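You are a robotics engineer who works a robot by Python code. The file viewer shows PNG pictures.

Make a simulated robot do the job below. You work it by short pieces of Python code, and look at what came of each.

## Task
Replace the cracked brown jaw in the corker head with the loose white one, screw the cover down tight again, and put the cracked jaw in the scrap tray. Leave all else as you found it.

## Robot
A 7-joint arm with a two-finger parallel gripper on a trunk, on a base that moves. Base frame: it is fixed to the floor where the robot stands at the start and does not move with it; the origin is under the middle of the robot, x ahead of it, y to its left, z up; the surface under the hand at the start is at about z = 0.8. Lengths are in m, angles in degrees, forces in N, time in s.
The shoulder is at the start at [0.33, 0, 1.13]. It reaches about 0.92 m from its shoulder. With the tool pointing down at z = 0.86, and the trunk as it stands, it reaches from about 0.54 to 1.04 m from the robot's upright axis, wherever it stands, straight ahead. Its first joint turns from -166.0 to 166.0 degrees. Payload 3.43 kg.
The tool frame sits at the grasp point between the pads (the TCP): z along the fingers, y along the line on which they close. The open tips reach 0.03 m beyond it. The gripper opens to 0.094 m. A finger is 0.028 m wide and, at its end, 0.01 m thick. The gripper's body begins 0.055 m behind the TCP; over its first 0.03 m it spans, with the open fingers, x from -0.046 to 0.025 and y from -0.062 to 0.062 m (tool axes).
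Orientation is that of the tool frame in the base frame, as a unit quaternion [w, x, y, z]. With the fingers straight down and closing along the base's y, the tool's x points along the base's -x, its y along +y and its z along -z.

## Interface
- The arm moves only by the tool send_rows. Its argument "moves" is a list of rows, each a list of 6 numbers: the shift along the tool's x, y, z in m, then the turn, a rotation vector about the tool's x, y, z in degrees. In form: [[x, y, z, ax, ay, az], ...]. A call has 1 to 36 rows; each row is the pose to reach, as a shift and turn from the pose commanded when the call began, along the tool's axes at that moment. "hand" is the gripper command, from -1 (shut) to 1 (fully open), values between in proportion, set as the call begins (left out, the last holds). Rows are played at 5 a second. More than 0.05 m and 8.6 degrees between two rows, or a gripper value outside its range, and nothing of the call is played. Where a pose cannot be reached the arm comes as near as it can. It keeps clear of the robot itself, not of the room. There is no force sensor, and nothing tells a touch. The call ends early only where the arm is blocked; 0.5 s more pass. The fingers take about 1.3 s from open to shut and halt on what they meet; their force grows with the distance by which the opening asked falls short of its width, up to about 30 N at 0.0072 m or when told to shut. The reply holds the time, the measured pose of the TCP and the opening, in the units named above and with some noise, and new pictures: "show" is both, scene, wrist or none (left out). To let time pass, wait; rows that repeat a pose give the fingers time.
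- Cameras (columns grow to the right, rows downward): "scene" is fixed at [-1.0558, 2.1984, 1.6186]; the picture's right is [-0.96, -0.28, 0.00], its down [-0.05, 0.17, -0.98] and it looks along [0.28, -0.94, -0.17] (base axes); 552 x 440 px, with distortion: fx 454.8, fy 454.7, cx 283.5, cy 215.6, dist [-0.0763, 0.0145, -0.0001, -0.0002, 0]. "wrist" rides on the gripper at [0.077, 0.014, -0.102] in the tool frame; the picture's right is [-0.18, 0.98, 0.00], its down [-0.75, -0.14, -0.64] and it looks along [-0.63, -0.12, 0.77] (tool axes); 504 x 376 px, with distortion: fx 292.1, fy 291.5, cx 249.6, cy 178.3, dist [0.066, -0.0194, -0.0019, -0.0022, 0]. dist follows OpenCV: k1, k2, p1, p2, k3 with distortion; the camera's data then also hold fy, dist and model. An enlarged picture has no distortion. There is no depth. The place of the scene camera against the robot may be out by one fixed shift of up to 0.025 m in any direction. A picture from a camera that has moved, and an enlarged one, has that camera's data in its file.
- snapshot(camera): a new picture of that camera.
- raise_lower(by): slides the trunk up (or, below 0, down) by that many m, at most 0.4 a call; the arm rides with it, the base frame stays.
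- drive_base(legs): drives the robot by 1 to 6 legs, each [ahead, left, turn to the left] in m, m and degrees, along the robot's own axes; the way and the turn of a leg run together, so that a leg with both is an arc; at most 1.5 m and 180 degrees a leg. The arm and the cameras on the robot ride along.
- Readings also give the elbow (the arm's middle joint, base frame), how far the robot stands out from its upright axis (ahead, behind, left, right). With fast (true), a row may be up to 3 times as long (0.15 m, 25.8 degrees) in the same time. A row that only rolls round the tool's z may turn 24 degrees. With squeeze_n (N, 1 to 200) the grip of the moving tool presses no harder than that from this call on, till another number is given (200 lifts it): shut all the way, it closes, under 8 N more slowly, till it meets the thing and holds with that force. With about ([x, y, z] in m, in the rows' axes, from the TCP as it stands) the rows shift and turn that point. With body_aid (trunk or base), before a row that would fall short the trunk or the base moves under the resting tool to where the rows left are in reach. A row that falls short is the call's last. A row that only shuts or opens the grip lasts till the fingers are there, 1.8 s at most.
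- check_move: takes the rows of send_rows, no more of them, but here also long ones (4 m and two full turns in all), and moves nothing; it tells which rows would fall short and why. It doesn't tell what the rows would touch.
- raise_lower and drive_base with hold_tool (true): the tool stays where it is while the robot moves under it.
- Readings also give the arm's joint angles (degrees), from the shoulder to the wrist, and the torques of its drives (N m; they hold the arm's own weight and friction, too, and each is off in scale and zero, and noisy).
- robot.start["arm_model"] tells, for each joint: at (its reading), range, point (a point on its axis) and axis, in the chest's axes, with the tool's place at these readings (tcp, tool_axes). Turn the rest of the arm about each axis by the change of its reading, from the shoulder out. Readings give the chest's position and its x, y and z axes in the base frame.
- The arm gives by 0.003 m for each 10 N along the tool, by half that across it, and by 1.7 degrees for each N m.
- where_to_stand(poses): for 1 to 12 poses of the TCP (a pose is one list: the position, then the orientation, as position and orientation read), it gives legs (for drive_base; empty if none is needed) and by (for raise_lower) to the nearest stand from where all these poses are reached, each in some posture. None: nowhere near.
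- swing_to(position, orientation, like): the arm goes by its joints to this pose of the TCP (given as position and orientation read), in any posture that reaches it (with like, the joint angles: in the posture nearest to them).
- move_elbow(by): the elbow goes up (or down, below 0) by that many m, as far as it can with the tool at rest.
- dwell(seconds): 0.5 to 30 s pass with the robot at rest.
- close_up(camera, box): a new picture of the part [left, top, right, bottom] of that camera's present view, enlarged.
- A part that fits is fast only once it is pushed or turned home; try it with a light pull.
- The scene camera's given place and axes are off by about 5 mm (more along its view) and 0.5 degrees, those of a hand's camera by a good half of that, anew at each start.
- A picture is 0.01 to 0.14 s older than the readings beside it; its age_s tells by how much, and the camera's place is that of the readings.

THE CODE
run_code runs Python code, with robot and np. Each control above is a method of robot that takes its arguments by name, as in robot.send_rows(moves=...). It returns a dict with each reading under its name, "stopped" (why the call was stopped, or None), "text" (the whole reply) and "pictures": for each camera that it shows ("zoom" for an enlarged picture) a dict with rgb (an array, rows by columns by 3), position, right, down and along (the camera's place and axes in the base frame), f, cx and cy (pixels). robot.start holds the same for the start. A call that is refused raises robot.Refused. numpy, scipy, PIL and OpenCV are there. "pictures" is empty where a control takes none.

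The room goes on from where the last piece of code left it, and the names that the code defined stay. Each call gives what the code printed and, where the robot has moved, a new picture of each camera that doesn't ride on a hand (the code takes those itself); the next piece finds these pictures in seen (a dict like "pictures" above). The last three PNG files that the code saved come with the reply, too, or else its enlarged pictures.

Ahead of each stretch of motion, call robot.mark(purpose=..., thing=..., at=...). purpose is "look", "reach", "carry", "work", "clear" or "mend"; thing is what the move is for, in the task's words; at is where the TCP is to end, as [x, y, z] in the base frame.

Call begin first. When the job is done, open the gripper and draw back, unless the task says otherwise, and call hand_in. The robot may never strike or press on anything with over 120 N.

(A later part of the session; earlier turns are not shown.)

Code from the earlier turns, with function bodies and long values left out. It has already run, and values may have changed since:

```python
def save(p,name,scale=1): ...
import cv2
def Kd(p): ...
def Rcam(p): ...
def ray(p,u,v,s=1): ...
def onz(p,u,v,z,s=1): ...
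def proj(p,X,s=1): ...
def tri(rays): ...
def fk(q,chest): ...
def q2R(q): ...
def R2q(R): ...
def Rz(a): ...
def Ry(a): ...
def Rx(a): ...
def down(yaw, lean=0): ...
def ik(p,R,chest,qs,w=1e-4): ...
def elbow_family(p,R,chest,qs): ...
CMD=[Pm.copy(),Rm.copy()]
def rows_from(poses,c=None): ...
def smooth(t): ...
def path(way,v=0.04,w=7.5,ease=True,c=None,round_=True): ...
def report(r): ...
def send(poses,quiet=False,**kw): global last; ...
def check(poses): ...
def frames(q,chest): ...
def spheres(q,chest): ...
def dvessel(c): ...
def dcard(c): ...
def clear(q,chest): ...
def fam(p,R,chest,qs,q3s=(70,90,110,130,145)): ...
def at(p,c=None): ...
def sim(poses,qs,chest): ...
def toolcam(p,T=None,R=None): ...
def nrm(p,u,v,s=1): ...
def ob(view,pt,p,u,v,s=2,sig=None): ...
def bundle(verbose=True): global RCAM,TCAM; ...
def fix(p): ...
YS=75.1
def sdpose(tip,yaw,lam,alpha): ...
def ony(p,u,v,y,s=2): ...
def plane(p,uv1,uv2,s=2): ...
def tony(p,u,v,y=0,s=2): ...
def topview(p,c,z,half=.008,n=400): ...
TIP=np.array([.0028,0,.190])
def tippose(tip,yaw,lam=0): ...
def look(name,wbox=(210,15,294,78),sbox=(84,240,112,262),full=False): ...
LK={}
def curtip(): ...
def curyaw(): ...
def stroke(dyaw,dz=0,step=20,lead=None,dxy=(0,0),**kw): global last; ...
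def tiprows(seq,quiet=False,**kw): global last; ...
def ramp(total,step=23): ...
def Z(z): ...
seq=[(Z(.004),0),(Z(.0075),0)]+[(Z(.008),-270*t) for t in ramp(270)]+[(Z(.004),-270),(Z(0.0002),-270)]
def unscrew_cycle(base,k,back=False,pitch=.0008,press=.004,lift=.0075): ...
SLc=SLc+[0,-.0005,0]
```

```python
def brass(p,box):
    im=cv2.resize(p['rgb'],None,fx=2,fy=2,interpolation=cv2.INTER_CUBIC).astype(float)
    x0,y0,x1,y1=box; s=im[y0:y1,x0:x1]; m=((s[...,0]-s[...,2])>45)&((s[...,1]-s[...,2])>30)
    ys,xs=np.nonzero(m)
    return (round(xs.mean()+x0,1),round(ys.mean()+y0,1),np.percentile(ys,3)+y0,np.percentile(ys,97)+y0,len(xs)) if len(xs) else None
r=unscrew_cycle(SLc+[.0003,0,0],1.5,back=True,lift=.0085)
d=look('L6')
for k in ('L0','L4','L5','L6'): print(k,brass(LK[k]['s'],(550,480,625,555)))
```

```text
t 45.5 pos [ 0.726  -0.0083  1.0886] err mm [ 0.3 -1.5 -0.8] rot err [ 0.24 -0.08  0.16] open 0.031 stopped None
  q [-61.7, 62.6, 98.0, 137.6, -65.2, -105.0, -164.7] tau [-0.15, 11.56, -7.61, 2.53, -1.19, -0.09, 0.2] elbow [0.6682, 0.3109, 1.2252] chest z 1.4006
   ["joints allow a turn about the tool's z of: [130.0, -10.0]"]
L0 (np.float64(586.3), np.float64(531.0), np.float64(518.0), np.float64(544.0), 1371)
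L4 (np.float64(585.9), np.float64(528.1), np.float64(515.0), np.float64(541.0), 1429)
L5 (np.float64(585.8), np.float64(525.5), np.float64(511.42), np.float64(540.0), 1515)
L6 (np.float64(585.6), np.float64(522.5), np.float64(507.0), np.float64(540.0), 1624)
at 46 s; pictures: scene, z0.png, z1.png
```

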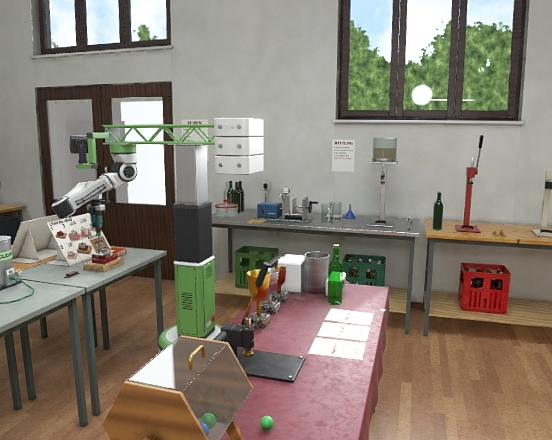

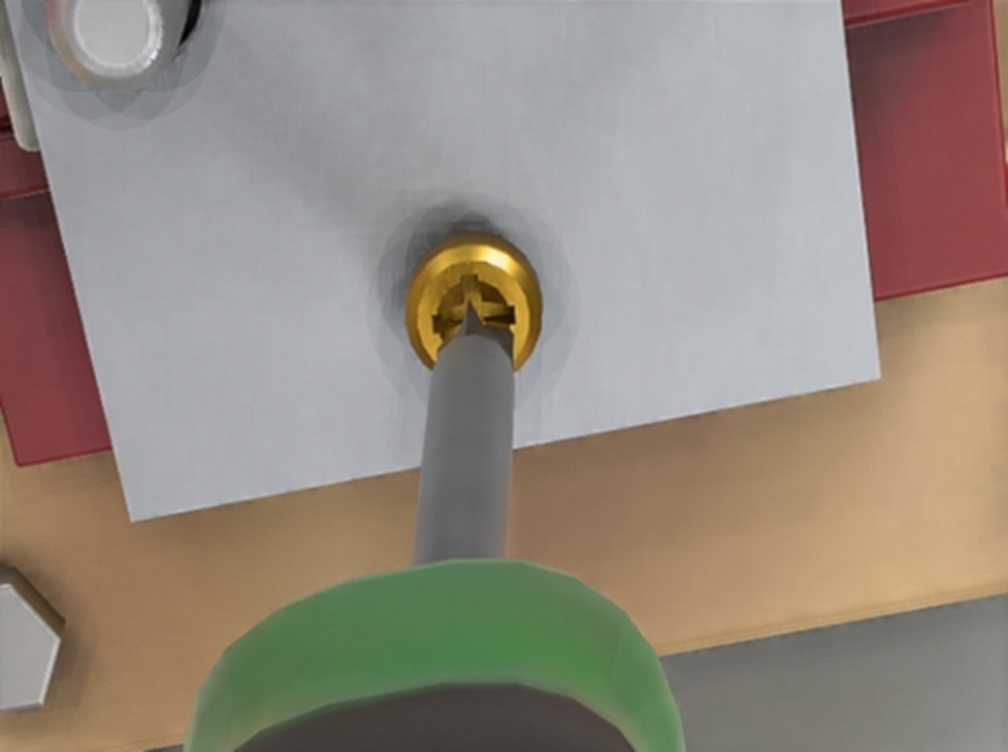

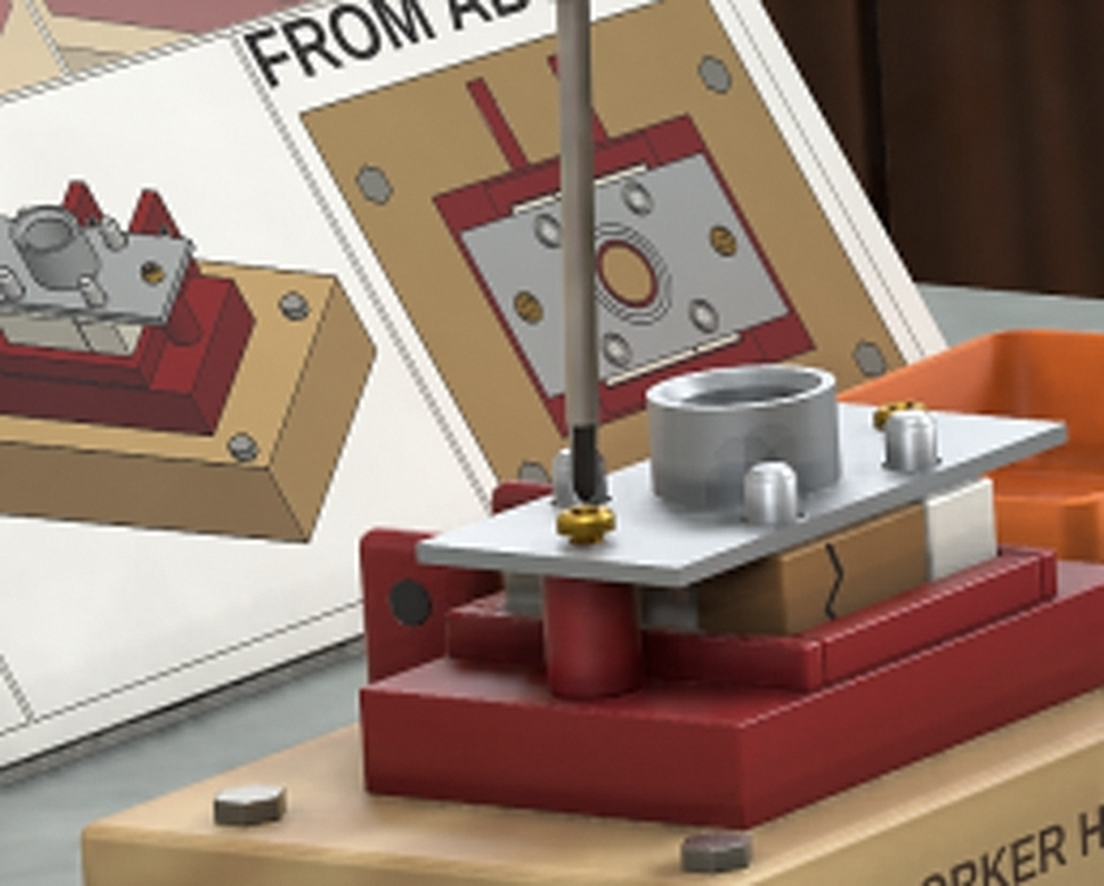

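```python
SLc=SLc+[.0003,0,0]
kL=2.25; prev=507.0
for i in range(3):
    r=unscrew_cycle(SLc,kL,back=True,lift=.0085); kL+=.75
    d=look('L%d'%(7+i)); b=brass(d['s'],(550,450,625,555)); print(kL,b)
    rise=prev-b[2]; prev=b[2]
    if r['stopped'] or not(2.2<rise<5.5): break
```

```text
t 51.9 pos [ 0.7274 -0.0066  1.0908] err mm [1.7 0.2 0.8] rot err [0.16 0.16 0.  ] open 0.031 stopped None
  q [-61.4, 63.3, 97.9, 137.3, -66.1, -104.5, -164.8] tau [-0.42, 10.92, -7.69, 2.66, -1.14, -0.06, 0.24] elbow [0.6728, 0.3107, 1.2303] chest z 1.4001
   ["joints allow a turn about the tool's z of: [120.0, -10.0]"]
3.0 (np.float64(589.5), np.float64(508.2), np.float64(452.0), np.float64(537.0), 2029)
at 52 s; pictures: scene, z0.png, z1.png
```

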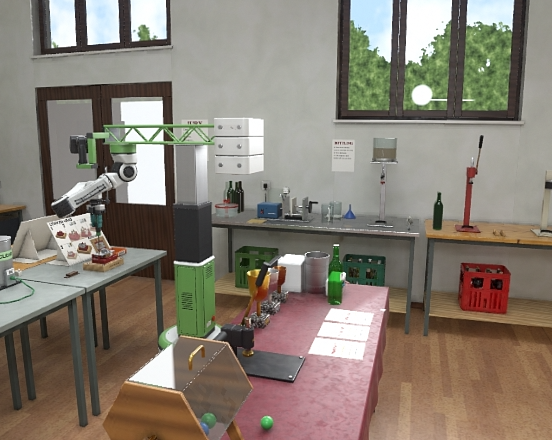

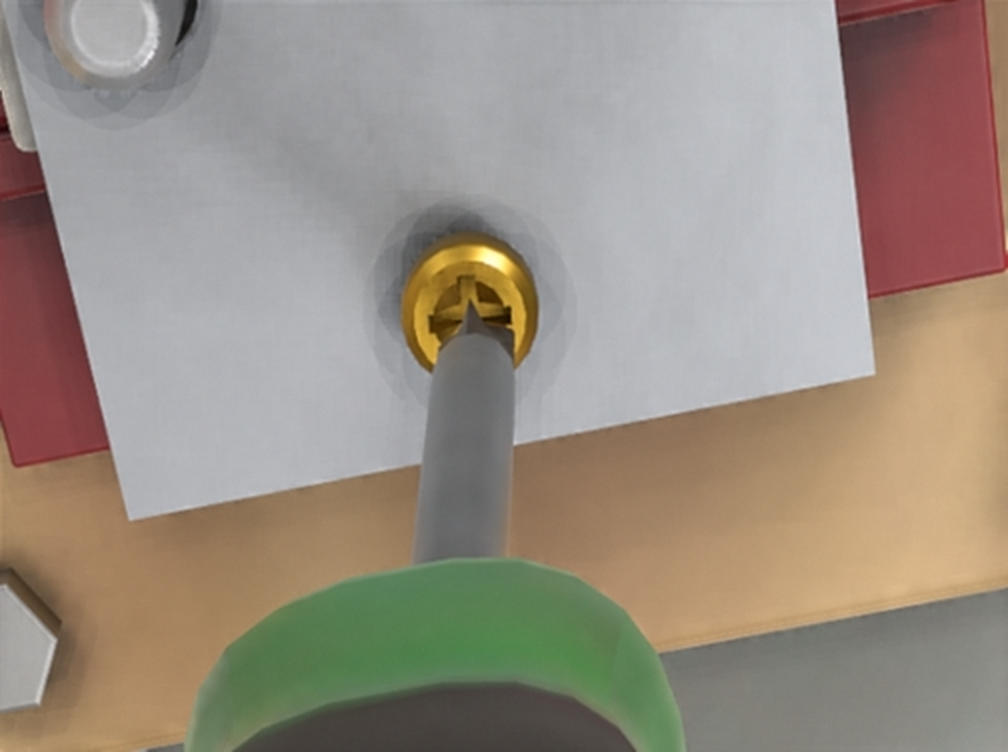

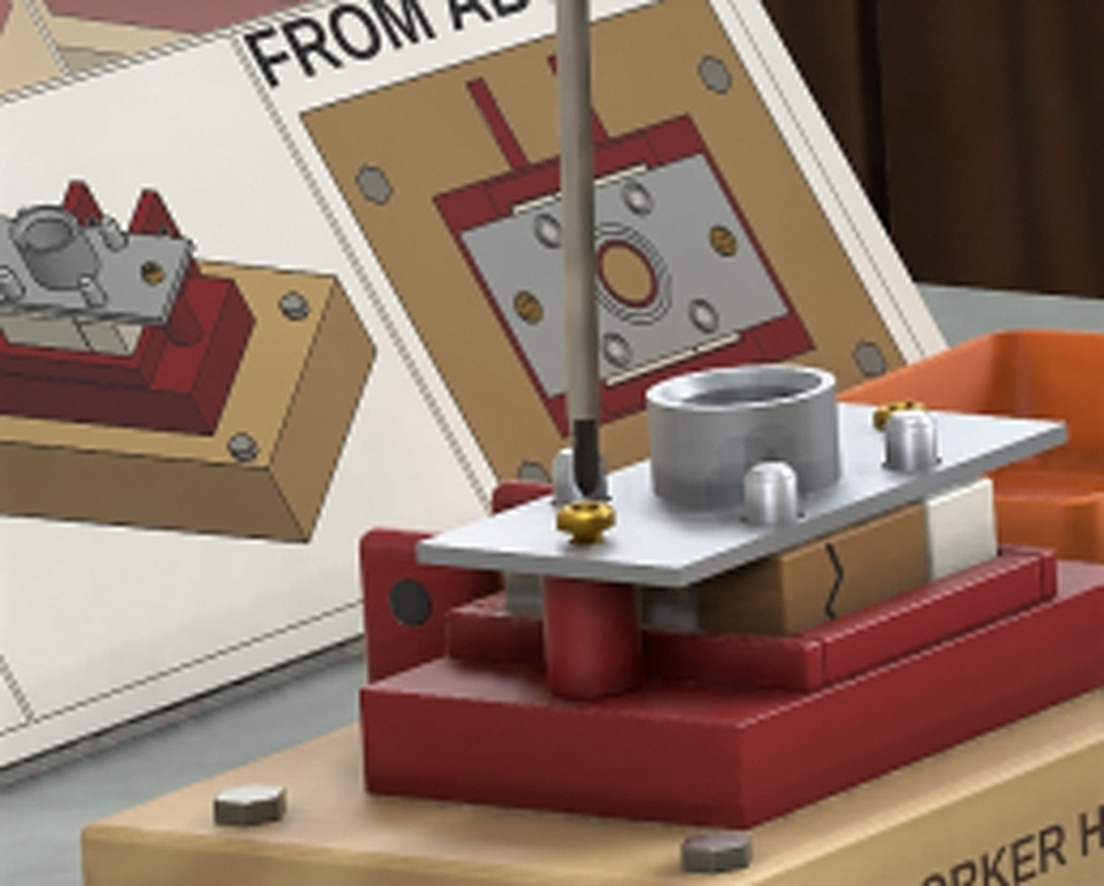

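```python
b=brass(d['s'],(550,478,625,555)); print(b); rise=507.0-b[2]; prev=b[2]
if 2.2<rise<5.5:
  for i in range(3):
    r=unscrew_cycle(SLc,kL,back=True,lift=.0085); kL+=.75
    d=look('L%d'%(8+i)); b=brass(d['s'],(550,478,625,555)); print(kL,b)
    rise=prev-b[2]; prev=b[2]
    if r['stopped'] or not(2.2<rise<5.5): break
```

```text
(np.float64(585.6), np.float64(519.1), np.float64(503.0), np.float64(537.0), 1670)
t 58.4 pos [ 0.7275 -0.0065  1.0912] err mm [1.8 0.3 0.6] rot err [ 0.    0.32 -0.16] open 0.031 stopped None
  q [-61.6, 63.8, 97.8, 137.4, -66.6, -104.0, -164.6] tau [0.36, 11.09, -7.42, 2.94, -1.14, -0.06, 0.24] elbow [0.67, 0.3135, 1.2309] chest z 1.3987
   ["joints allow a turn about the tool's z of: [120.0, -10.0]"]
3.75 (np.float64(585.3), np.float64(517.6), np.float64(500.0), np.float64(540.0), 1834)
t 64.8 pos [ 0.7283 -0.0084  1.091 ] err mm [ 2.6 -1.6 -0.2] rot err [ 0.24  0.08 -0.16] open 0.031 stopped None
  q [-61.0, 63.9, 97.9, 137.4, -66.5, -104.0, -165.3] tau [0.51, 11.31, -7.7, 2.06, -1.16, -0.13, 0.21] elbow [0.6761, 0.3137, 1.2346] chest z 1.3989
   ["joints allow a turn about the tool's z of: [120.0, -10.0]"]
4.5 (np.float64(586.9), np.float64(517.1), np.float64(499.0), np.float64(541.0), 1892)
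at 65 s; pictures: scene, z0.png, z1.png
```

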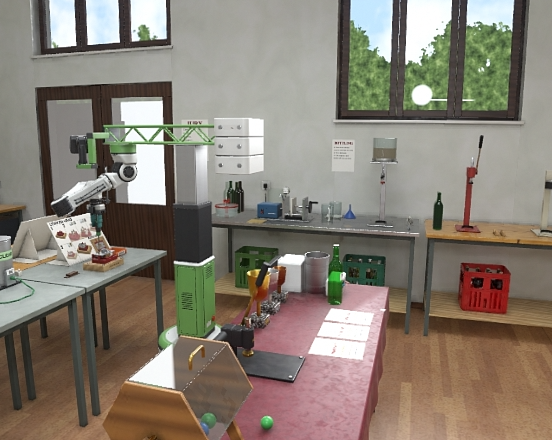

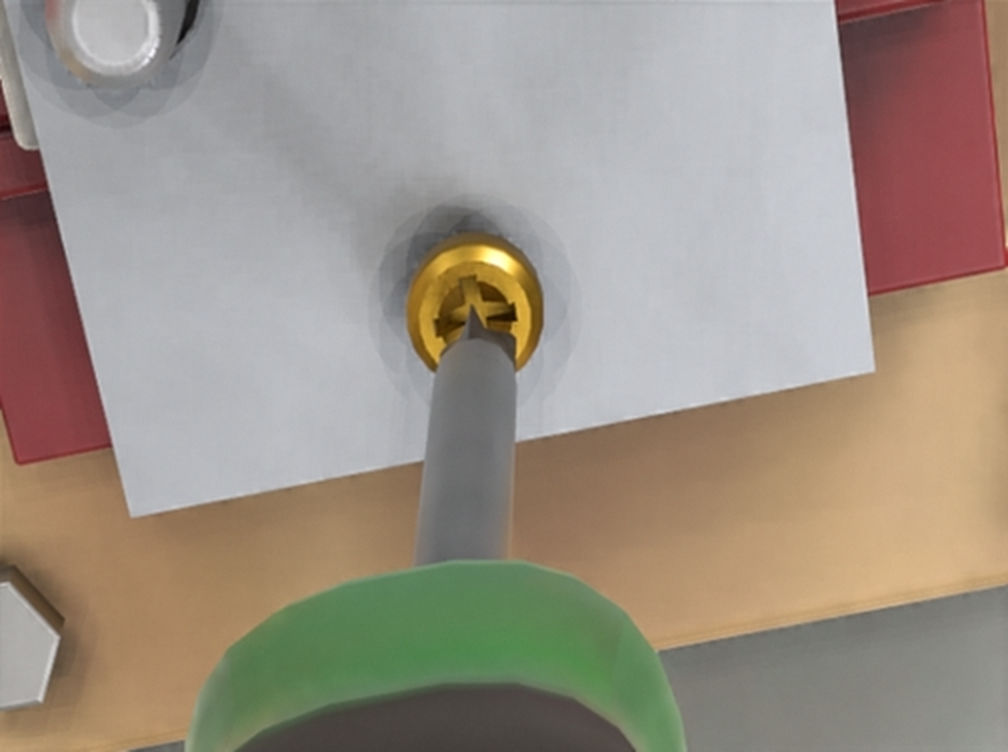

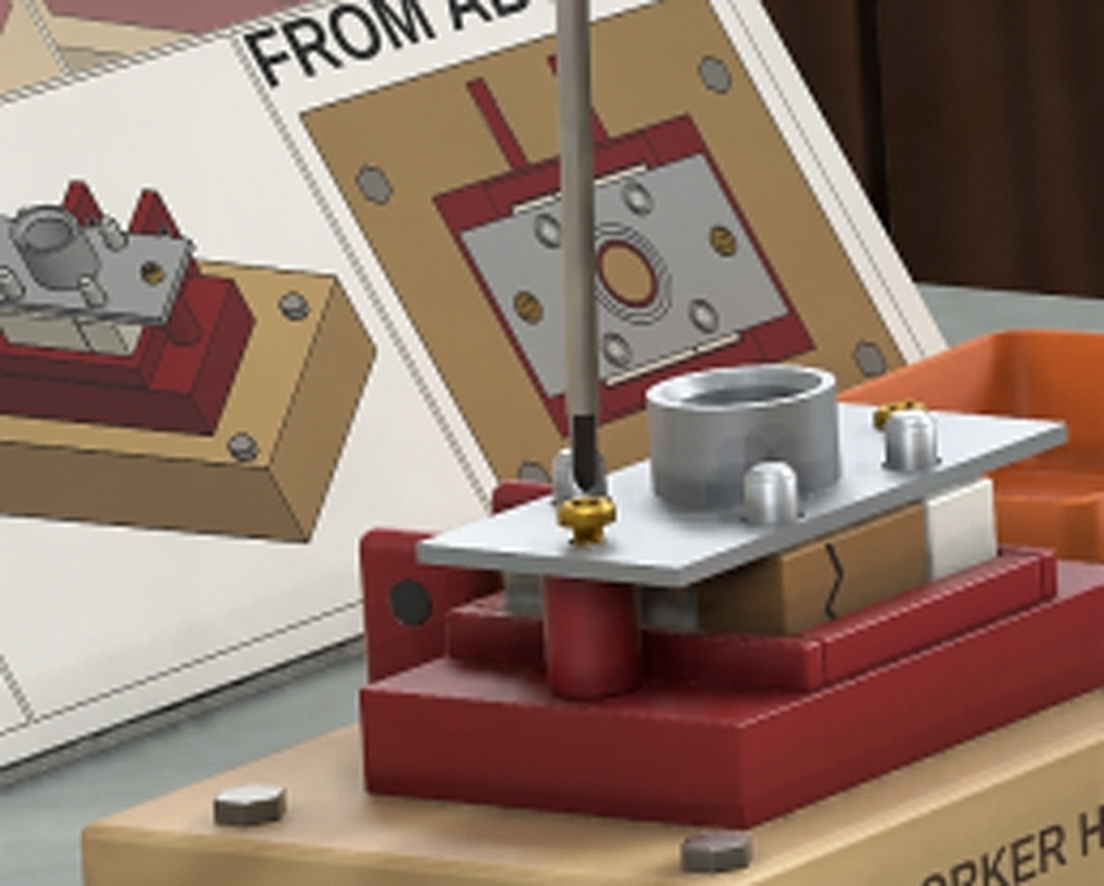

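```python
SRc=SLc+[.0001,-.0973,0]
def chk(seq):
    print(robot.check_move(moves=[[float(x) for x in np.r_[CMD[1].T@np.array(s,float),0,0,-a]] for s,a in seq],about=[float(x) for x in TIP])['text'])
t0=curtip(); print(t0,curyaw())
up=np.array([0,0,.922-t0[2]]); dR=SRc+Z(.005)-t0
for back in (-360,-270,-315):
    seq=[(up*.6,0)]+[(up*(1-t**6)+np.r_[dR[:2]*t,dR[2]*t**6],back*t) for t in np.linspace(0,1,17)[1:]]+[(dR,back+270*t) for t in np.linspace(0,1,13)[1:]]
    print(back); chk(seq)
q=np.array(last['joint angles']); ch=np.array(last['chest position'])
fam(tippose(SRc,0)[0],down(0),ch,np.array([-40,70,100,130,-70,-90,80.]),(90,100,110,120,130))
```

```text
[ 0.7257 -0.0096  0.9012] -90.00000000000001
-360
every row is in reach
-270
every row is in reach
-315
every row is in reach
    [ -41.   51.   90.  132.  -59. -115.   96.] 0.0 [0.73 0.2  1.17] ((0.255, 'elbow'), (0.302, 'cam'))
    [-37.  71. 100. 131. -69. -96.  85.] 0.0 [0.78 0.22 1.27] ((0.254, 'elbow'), (0.302, 'cam'))
    [-30.  88. 110. 131. -75. -76.  77.] 0.0 [0.82 0.2  1.38] ((0.321, 'elbow'), (0.302, 'cam'))
    [-23. 103. 120. 131. -80. -59.  73.] 0.0 [0.83 0.15 1.46] ((0.405, 'elbow'), (0.302, 'cam'))
    [-14. 113. 130. 131. -83. -45.  70.] 0.0 [0.83 0.1  1.52] ((0.479, 'elbow'), (0.302, 'cam'))
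at 65 s; pictures: scene
```

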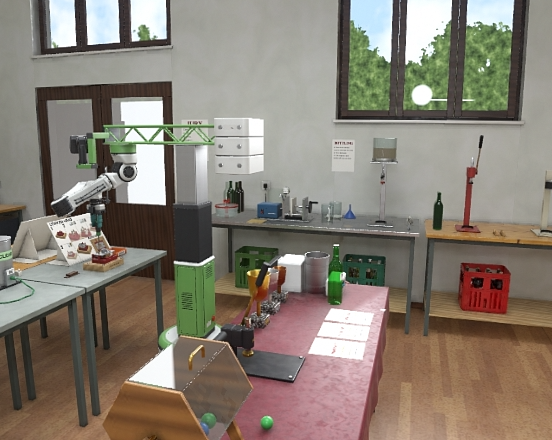

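```python
dR=SRc+Z(.006)-t0
seq=[(up*.6,0)]+[(up*(1-t**6)+np.r_[dR[:2]*smooth(t),dR[2]*t**6],-360*t) for t in ramp(360)]
robot.mark(purpose='reach',thing='right cover screw',at=[float(x) for x in tippose(SRc+Z(.006),-90)[0]])
r=tiprows(seq)
d=look('R0',sbox=(94,238,122,260))
```

```text
Traceback (most recent call last):
  File "code41", line 5, in <module>
    r=tiprows(seq)
  File "code34", line 7, in tiprows
    r=robot.send_rows(moves=rows,about=[float(x) for x in TIP],**kw)
Refused: row 2 steps farther than a row can; nothing moved
at 65 s; pictures: scene
```

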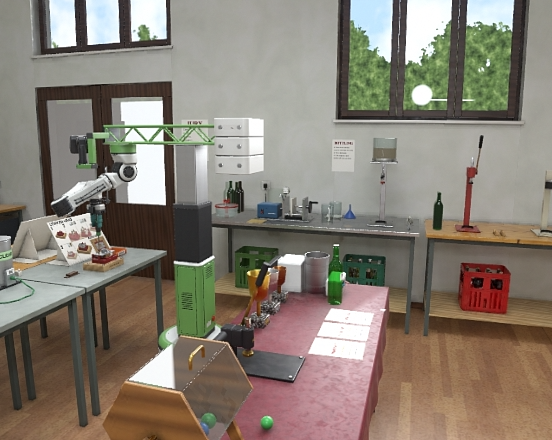

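```python
seq=[(up*.5,0),(up,0)]+seq[1:]
r=tiprows(seq,fast=True)
d=look('R0',sbox=(94,238,122,260))
```

```text
t 69.8 pos [ 0.7249 -0.1041  1.0897] err mm [-0.9  0.   0.6] rot err [ 0.   -0.16  0.32] open 0.031 stopped None
  q [-25.7, 100.3, 116.4, 130.8, -80.1, -63.5, 164.5] tau [-0.56, 14.04, -8.45, 0.36, -1.1, -0.05, 0.31] elbow [0.8297, 0.1675, 1.446] chest z 1.3987
   ["joints allow a turn about the tool's z of: [10.0, -350.0]"]
at 70 s; pictures: scene, z0.png, z1.png
```

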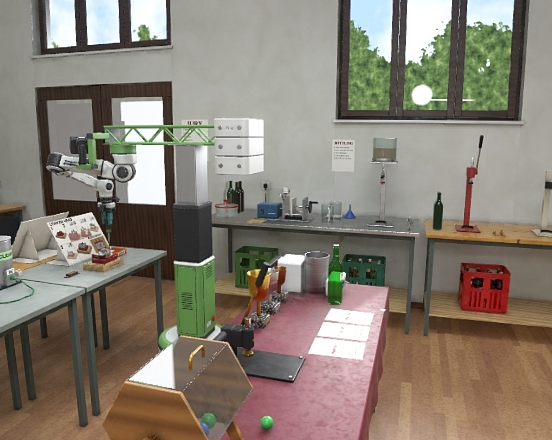

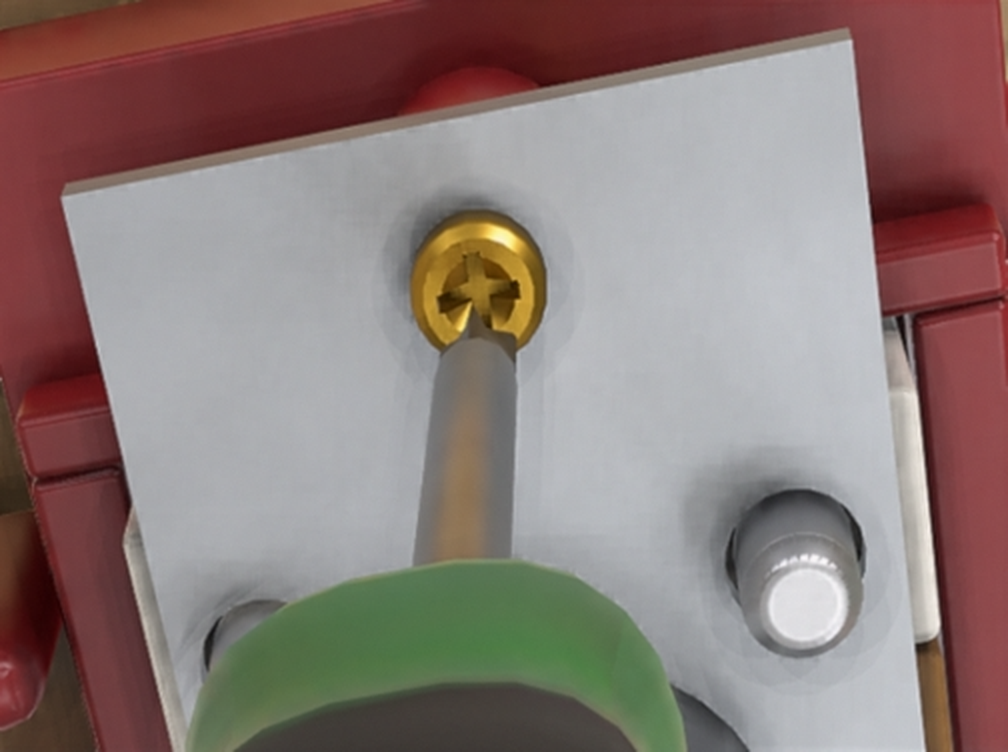

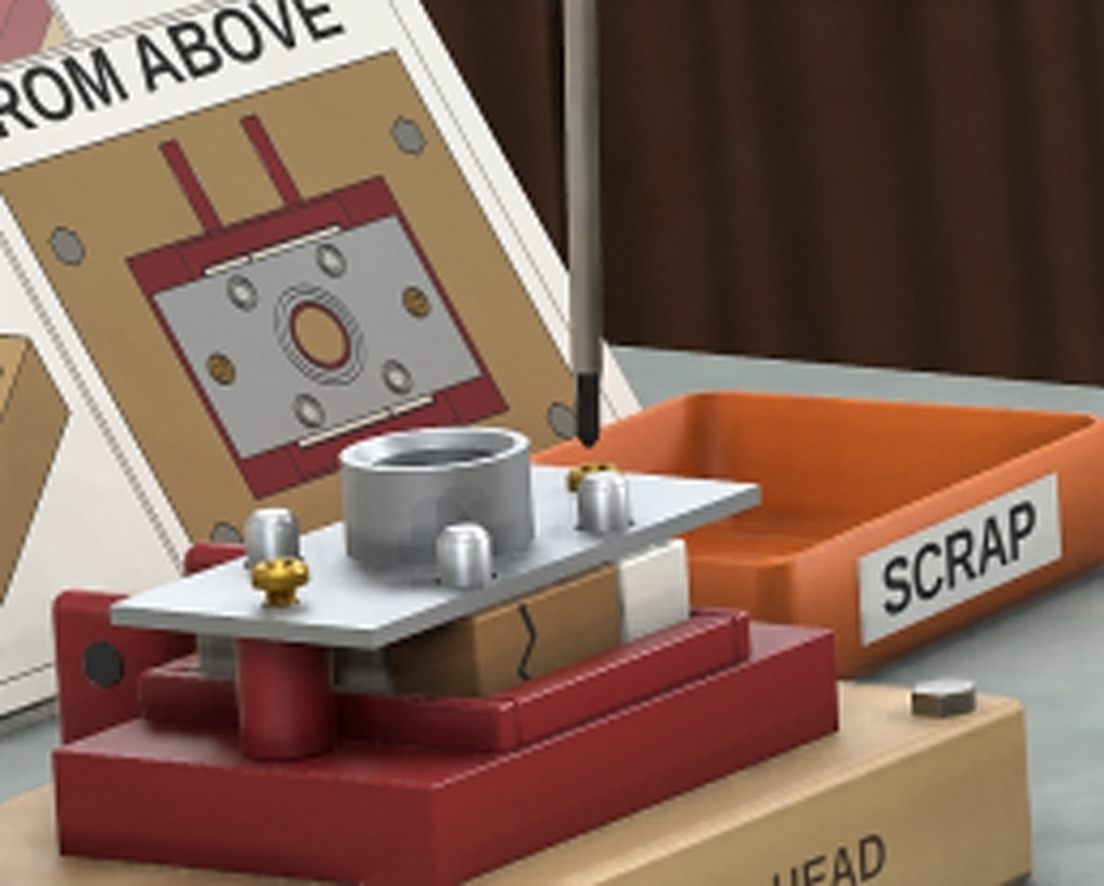

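```python
SRc=SRc+[-.0001,-.0013,.0005]
robot.mark(purpose='work',thing='right cover screw',at=[float(x) for x in tippose(SRc,180)[0]])
r=unscrew_cycle(SRc,0,lift=.0085); kR=.75
d=look('R1',sbox=(94,238,122,260))
```

```text
t 73.6 pos [ 0.73   -0.1094  1.0883] err mm [ 1.5 -1.2 -0.4] rot err [0.11 0.11 0.23] open 0.031 stopped None
  q [-36.9, 68.5, 97.9, 130.3, -68.6, -98.1, -93.6] tau [-0.09, 12.24, -8.59, 1.96, -1.22, -0.13, 0.31] elbow [0.7788, 0.2171, 1.2622] chest z 1.4027
   ["joints allow a turn about the tool's z of: [280.0, -80.0]"]
at 74 s; pictures: scene, z0.png, z1.png
```

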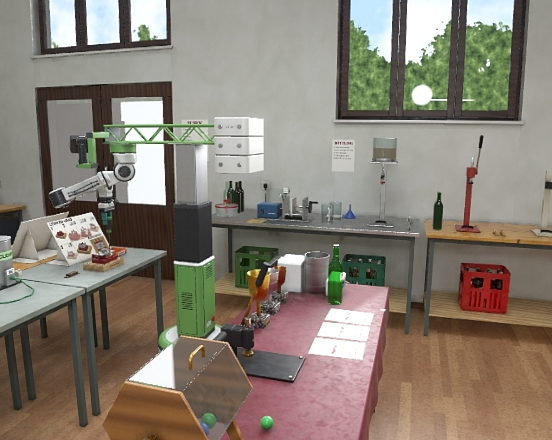

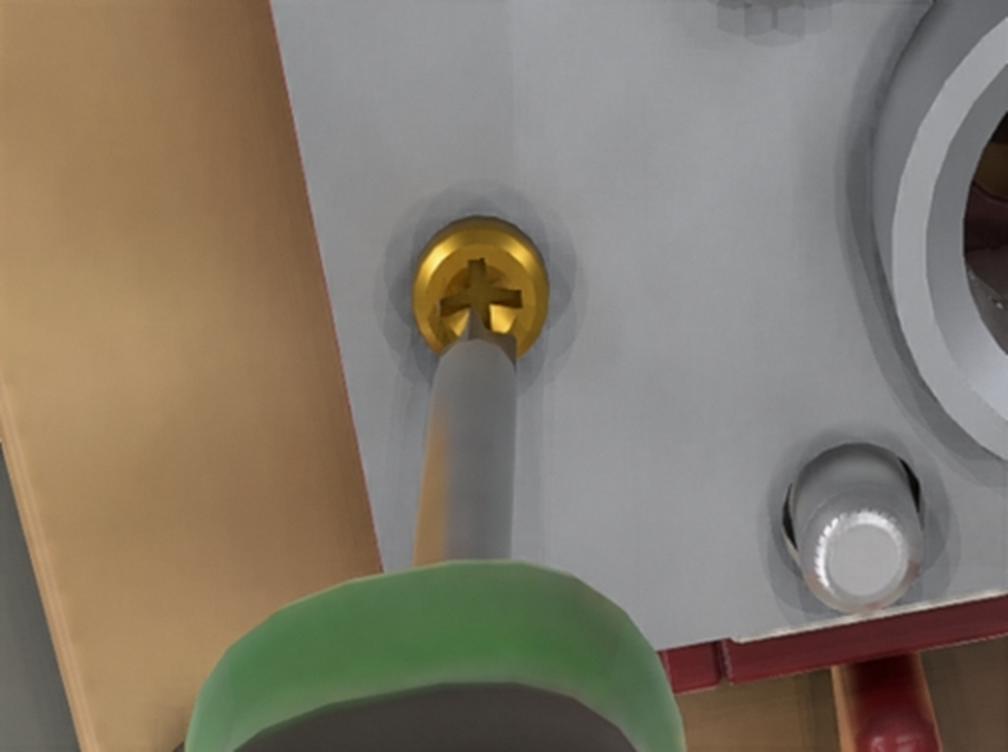

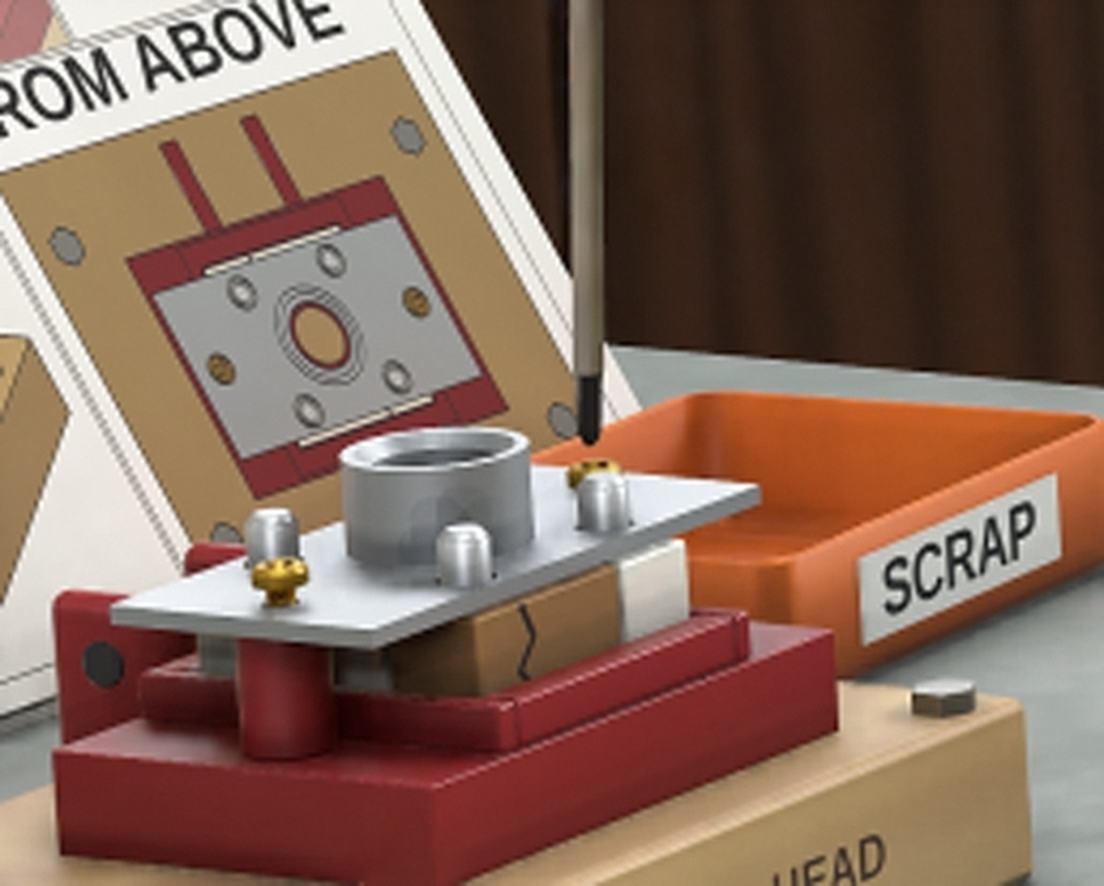

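```python
def brassR(p):
    im=cv2.resize(p['rgb'],None,fx=2,fy=2,interpolation=cv2.INTER_CUBIC).astype(float)
    s=im[435:490,565:625]; R_,G_,B_=s[...,0],s[...,1],s[...,2]
    m=(G_-B_>30)&(G_>0.66*R_)&(R_>70)
    ys,xs=np.nonzero(m); return round(xs.mean()+565,1),round(ys.mean()+435,1),np.percentile(ys,5)+435,len(xs)
print(brassR(LK['R0']['s']),brassR(LK['R1']['s']))
TIP=np.array([.0023,0,.190]); SRc=SRc+[-.0005,.0004,0]
prev=brassR(LK['R1']['s'])[2]
for i in range(4):
    r=unscrew_cycle(SRc,kR,back=True,lift=.008); kR+=.75
    d=look('R%d'%(2+i),sbox=(94,238,122,260)); b=brassR(d['s']); print(kR,b)
    rise=prev-b[2]; prev=b[2]
    if r['stopped'] or not(1.5<rise<6): break
```

```text
(np.float64(588.4), np.float64(470.5), np.float64(463.0), 547) (np.float64(591.2), np.float64(468.1), np.float64(460.0), 741)
t 80.0 pos [ 0.7275 -0.1069  1.0898] err mm [-0.   0.9  1. ] rot err [-0.11 -0.11  0.23] open 0.031 stopped None
  q [-37.2, 68.9, 97.6, 130.9, -69.0, -98.1, -93.9] tau [0.27, 12.02, -8.32, 2.29, -1.26, -0.01, 0.33] elbow [0.7772, 0.2156, 1.2625] chest z 1.3994
   ["joints allow a turn about the tool's z of: [280.0, -80.0]"]
1.5 (np.float64(591.5), np.float64(465.6), np.float64(457.0), 889)
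t 86.2 pos [ 0.728  -0.1074  1.0899] err mm [0.5 0.4 0.5] rot err [0.   0.   0.11] open 0.031 stopped None
  q [-37.0, 69.0, 97.6, 130.7, -69.2, -98.1, -93.8] tau [0.43, 12.31, -8.36, 2.3, -1.24, -0.15, 0.4] elbow [0.7773, 0.2175, 1.26] chest z 1.3993
   ["joints allow a turn about the tool's z of: [280.0, -80.0]"]
2.25 (np.float64(592.1), np.float64(463.6), np.float64(454.0), 1004)
t 92.5 pos [ 0.7287 -0.1093  1.0909] err mm [ 1.2 -1.5  0.9] rot err [0.11 0.11 0.11] open 0.031 stopped None
  q [-36.7, 69.3, 97.7, 130.5, -69.3, -97.8, -94.0] tau [-0.29, 12.38, -8.78, 2.43, -1.19, -0.13, 0.31] elbow [0.7812, 0.2151, 1.264] chest z 1.4
   ["joints allow a turn about the tool's z of: [280.0, -80.0]"]
3.0 (np.float64(592.4), np.float64(461.0), np.float64(450.0), 1138)
t 99.0 pos [ 0.7285 -0.1086  1.0907] err mm [ 1.  -0.8  0.1] rot err [ 0.11 -0.11 -0.23] open 0.031 stopped None
  q [-36.5, 69.9, 98.1, 130.7, -69.4, -97.3, -94.3] tau [-0.52, 11.93, -8.19, 2.24, -1.08, -0.05, 0.3] elbow [0.7833, 0.2171, 1.2684] chest z 1.4006
   ["joints allow a turn about the tool's z of: [280.0, -80.0]"]
3.75 (np.float64(592.5), np.float64(457.9), np.float64(446.0), 1246)
at 99 s; pictures: scene, z0.png, z1.png
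```

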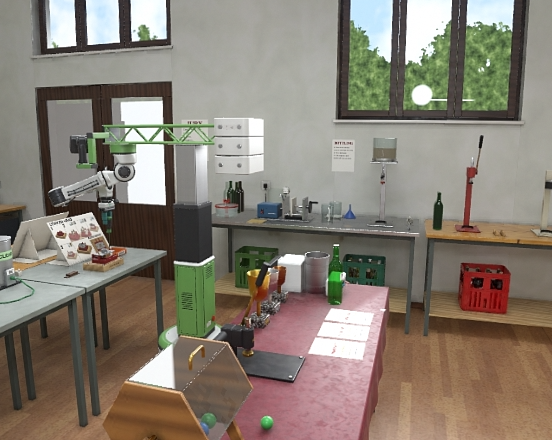

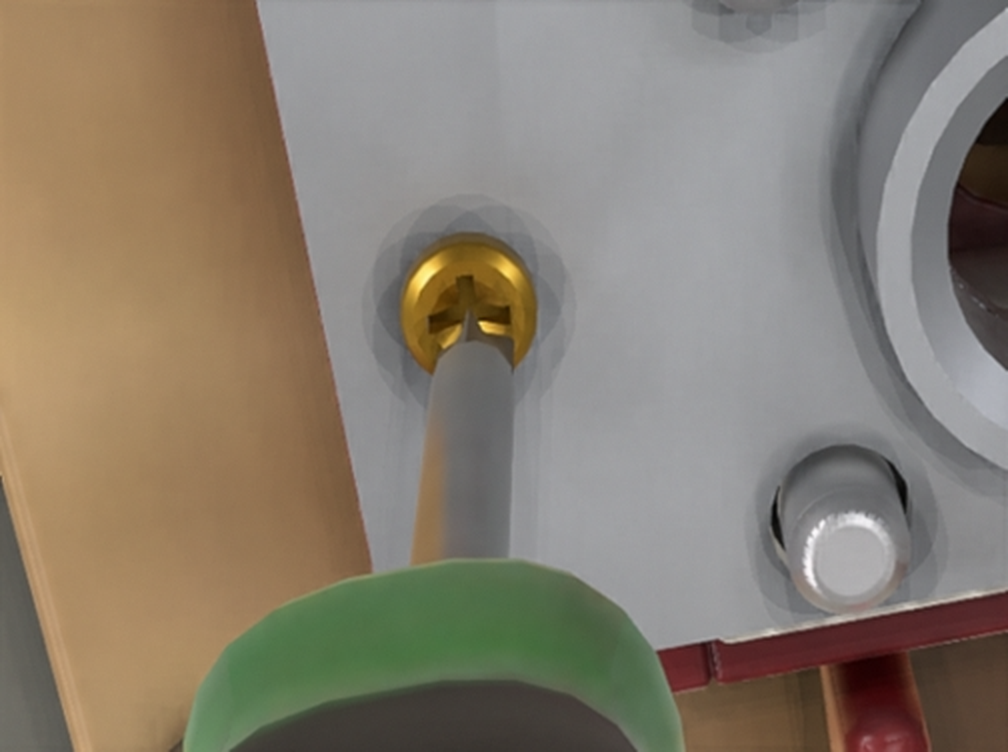

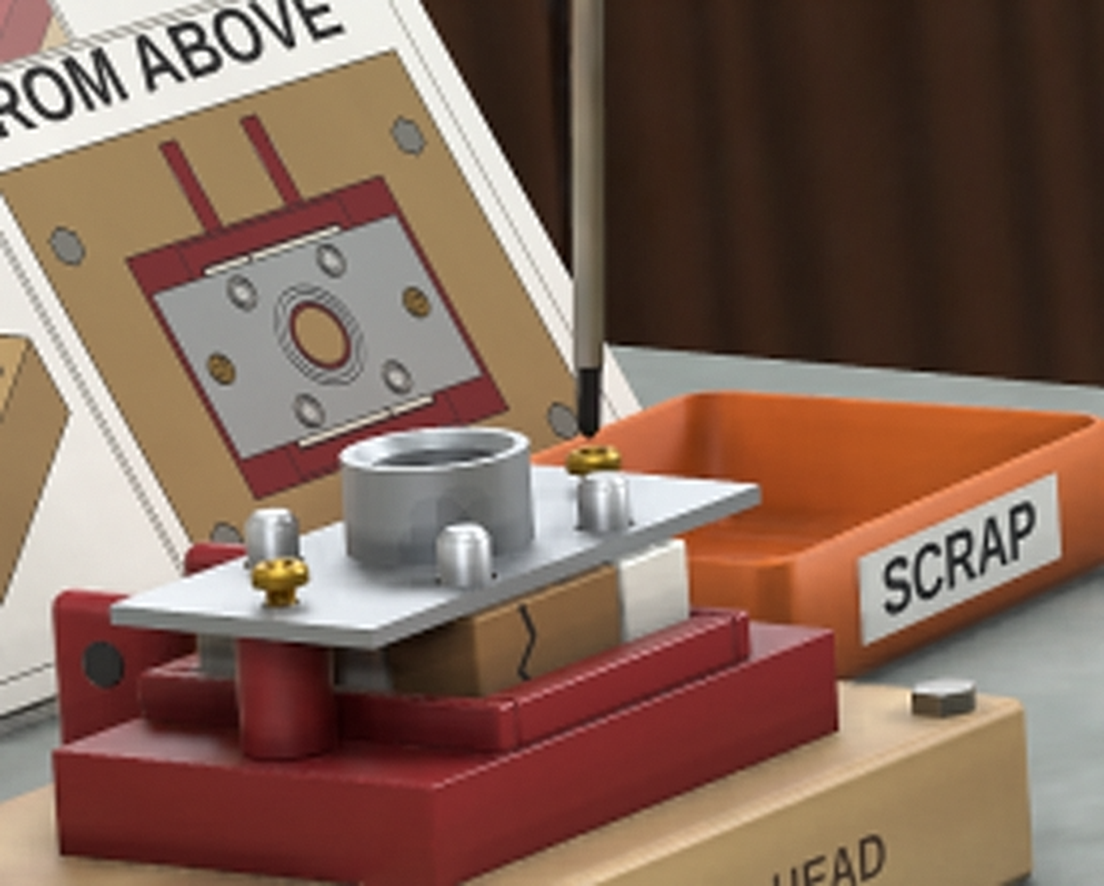

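```python
r=unscrew_cycle(SRc+[0,.0003,0],kR,back=True,lift=.008,pitch=.00078); kR+=.75
d=look('R6',sbox=(94,238,122,260),full=True); b=brassR(d['s']); print(kR,b)
```

```text
t 105.4 pos [ 0.7286 -0.1084  1.092 ] err mm [ 1.1 -0.9  0.9] rot err [-0.11  0.11  0.  ] open 0.031 stopped None
  q [-36.5, 70.2, 97.7, 130.8, -70.1, -97.2, -94.5] tau [0.09, 12.31, -8.89, 1.72, -1.2, -0.12, 0.37] elbow [0.7811, 0.2183, 1.2699] chest z 1.3975
   ["joints allow a turn about the tool's z of: [280.0, -80.0]"]
4.5 (np.float64(590.5), np.float64(458.0), np.float64(446.0), 1287)
at 105 s; pictures: scene, z2.png, z0.png, z1.png
```

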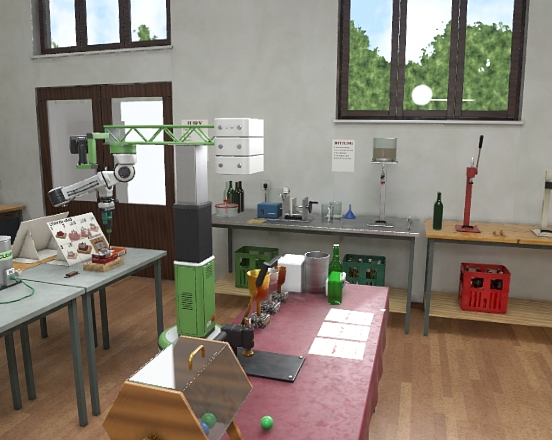

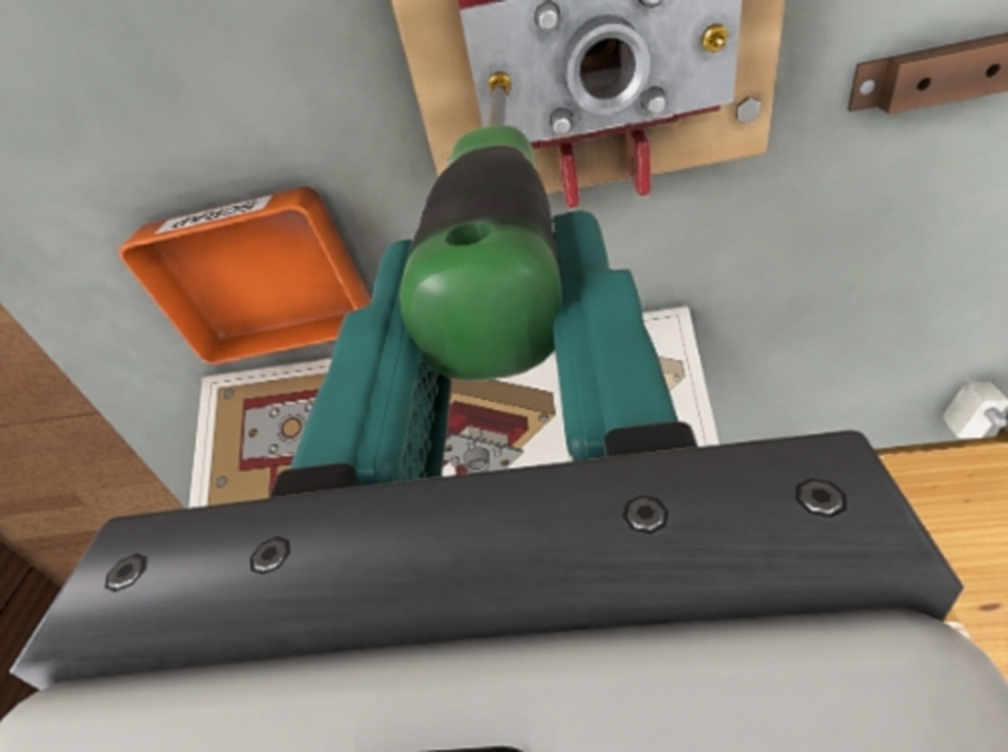

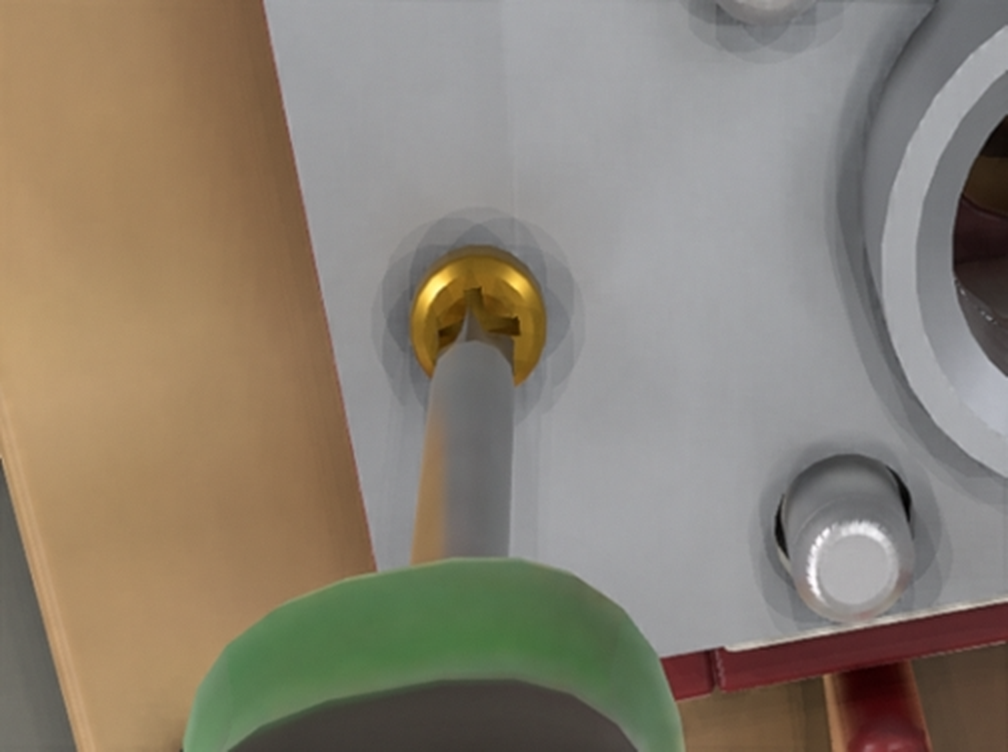

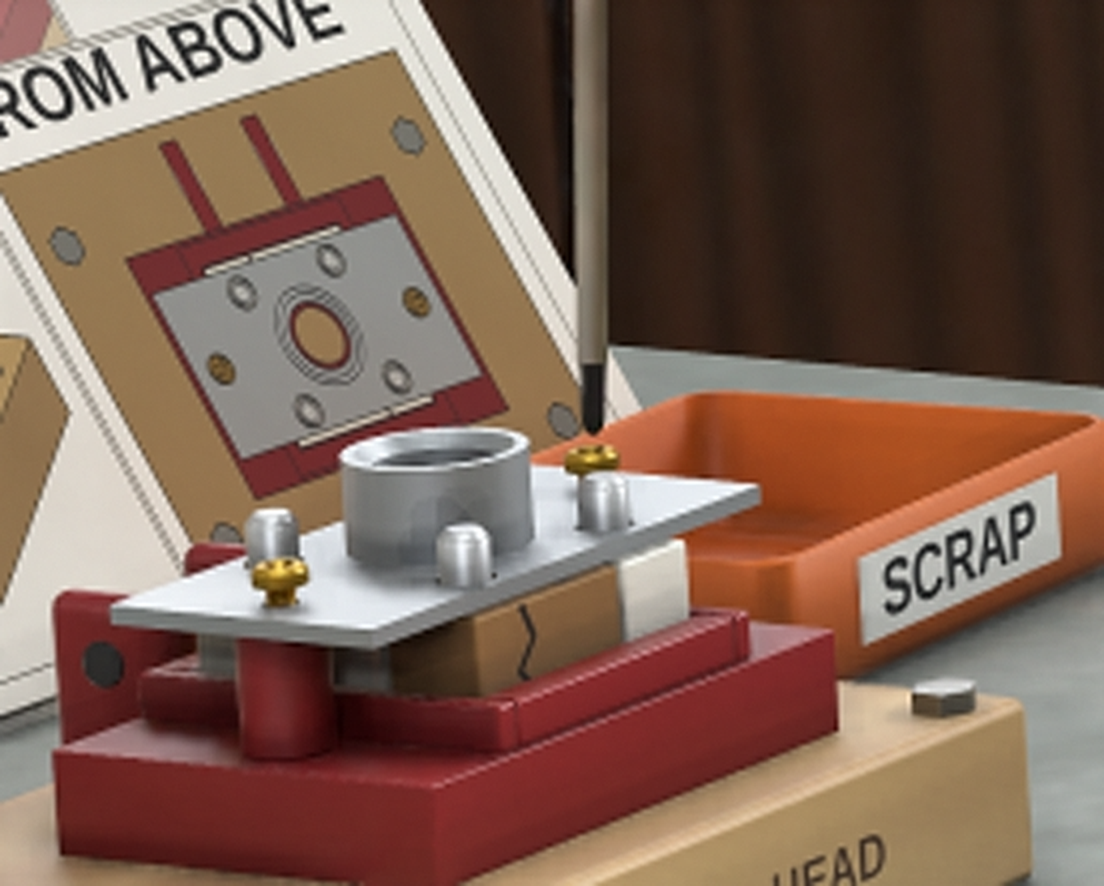

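```python
def sdpose2(tip,yaw,lam,alpha,pc,L):
    R=down(yaw,lam); u=np.array([-np.sin(np.radians(alpha)),0,np.cos(np.radians(alpha))])
    return (np.array(tip,float)-R@(pc+L*u),R)
PCr=np.array([.0118,0,.020]); LR=.170
HD=np.array([np.cos(np.radians(YS)),np.sin(np.radians(YS)),0]); T0=np.array([.9039,.0658,.802])
def laydown_plan(start_way,pc,L,a0):
    way=start_way+[sdpose2(T0-HD*.022+Z(.012),YS,20,a0,pc,L)]
    pa=path(way,v=.04)
    c=[pa[-1][0],pa[-1][1]]
    way2=[sdpose2(T0-HD*.02+Z(-.001),YS,20,a0,pc,L)]
    for th,lam,drag in ((32,16,.016),(42,11,.012),(52,6,.008),(62,2,.004),(72,0,.001),(79,0,0)):
        way2.append(sdpose2(T0-HD*drag,YS,lam,th-lam,pc,L))
    return pa,path(way2,v=.022,w=5,c=c)
t0=curtip()
pa,pb=laydown_plan([tippose(t0+Z(.02),178),tippose([.80,-.045,.922],135,6),tippose([.865,.015,.875],95,15)],PCr,LR,3.2)
print(len(pa),len(pb)); print(np.array([p+R@TIP for p,R in pa]))
q=np.array(last['joint angles']); ch=np.array(last['chest position'])
o=sim(pa+pb+[sdpose2(T0,YS,0,85.5,PCr,LR)],q,ch); print([x[0][0] for x in o][10:]); check(pa+pb+[sdpose2(T0,YS,0,85.5,PCr,LR)])
fam(pb[6][0],pb[6][1],ch,o[-5][2],(90,110,130))
```

```text
15 10
[[ 0.7252 -0.1075  0.9211]
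 [ 0.7305 -0.1056  0.9211]
 [ 0.7419 -0.0971  0.9212]
 [ 0.7572 -0.0839  0.9214]
 [ 0.7742 -0.0685  0.9216]
 [ 0.7909 -0.0532  0.9218]
 [ 0.8052 -0.0414  0.9218]
 [ 0.818  -0.0309  0.9177]
 [ 0.8304 -0.019   0.9094]
 [ 0.8428 -0.0065  0.8982]
 [ 0.8554  0.0061  0.8851]
 [ 0.8679  0.0179  0.8709]
 [ 0.8802  0.029   0.8496]
 [ 0.8918  0.0389  0.8267]
 [ 0.8982  0.0444  0.8138]]
min vessel (0.036, 'cam') min card (0.127, 'body') err 0.001 end q [-58.  64. 114.  60. -76. -58.  93.]
[(0.247, 'cam'), (0.207, 'cam'), (0.166, 'cam'), (0.133, 'cam'), (0.118, 'cam'), (0.115, 'fore'), (0.107, 'cam'), (0.09, 'cam'), (0.079, 'cam'), (0.069, 'cam'), (0.061, 'cam'), (0.053, 'cam'), (0.046, 'cam'), (0.041, 'cam'), (0.039, 'cam'), (0.036, 'cam')]
every row is in reach
    [-67.  53.  90.  75. -56. -81.  94.] 0.0 [0.63 0.3  1.18] ((0.053, 'cam'), (0.145, 'body'))
    [-62.  68. 110.  73. -75. -66.  87.] 0.0 [0.67 0.33 1.25] ((0.053, 'cam'), (0.145, 'body'))
    [-54.  81. 130.  73. -95. -49.  86.] 0.0 [0.71 0.32 1.32] ((0.053, 'cam'), (0.145, 'body'))
at 105 s; pictures: scene
```

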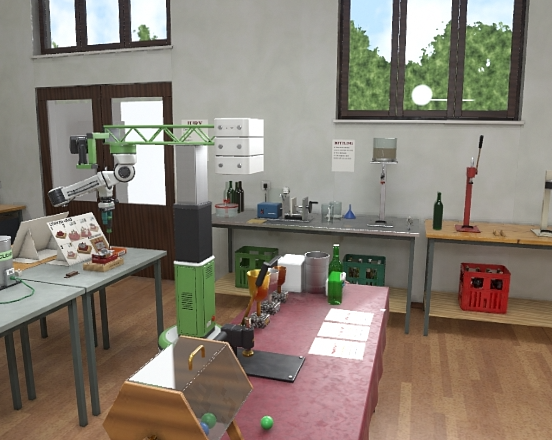

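```python
robot.mark(purpose='carry',thing='screwdriver',at=[0.945,0.220,0.836])
r=send(pa+pb,hand=-1,squeeze_n=10,show='wrist')
w9=r['pictures']['wrist']; save(w9,'z0.png',2); c9=[CMD[0].copy(),CMD[1].copy()]
z19=robot.close_up(camera='scene',box=[20,245,80,293])['pictures']['zoom']; save(z19,'z1.png',2)
print(clear(np.array(r['joint angles']),np.array(r['chest position'])))
```

```text
t 110.9 pos [0.9455 0.2156 0.8562] err mm [ 1.7 -0.1  1.8] rot err [-0.3  0.2  0.2] open 0.0313 stopped None
  q [-59.0, 66.6, 114.8, 63.6, -78.0, -58.7, 91.5] tau [-0.55, 18.48, -7.86, 0.61, -0.68, 0.05, 0.2] elbow [0.6819, 0.3085, 1.2411] chest z 1.4004
((0.036, 'cam'), (0.153, 'body'))
at 111 s; pictures: scene, z0.png, z1.png
```

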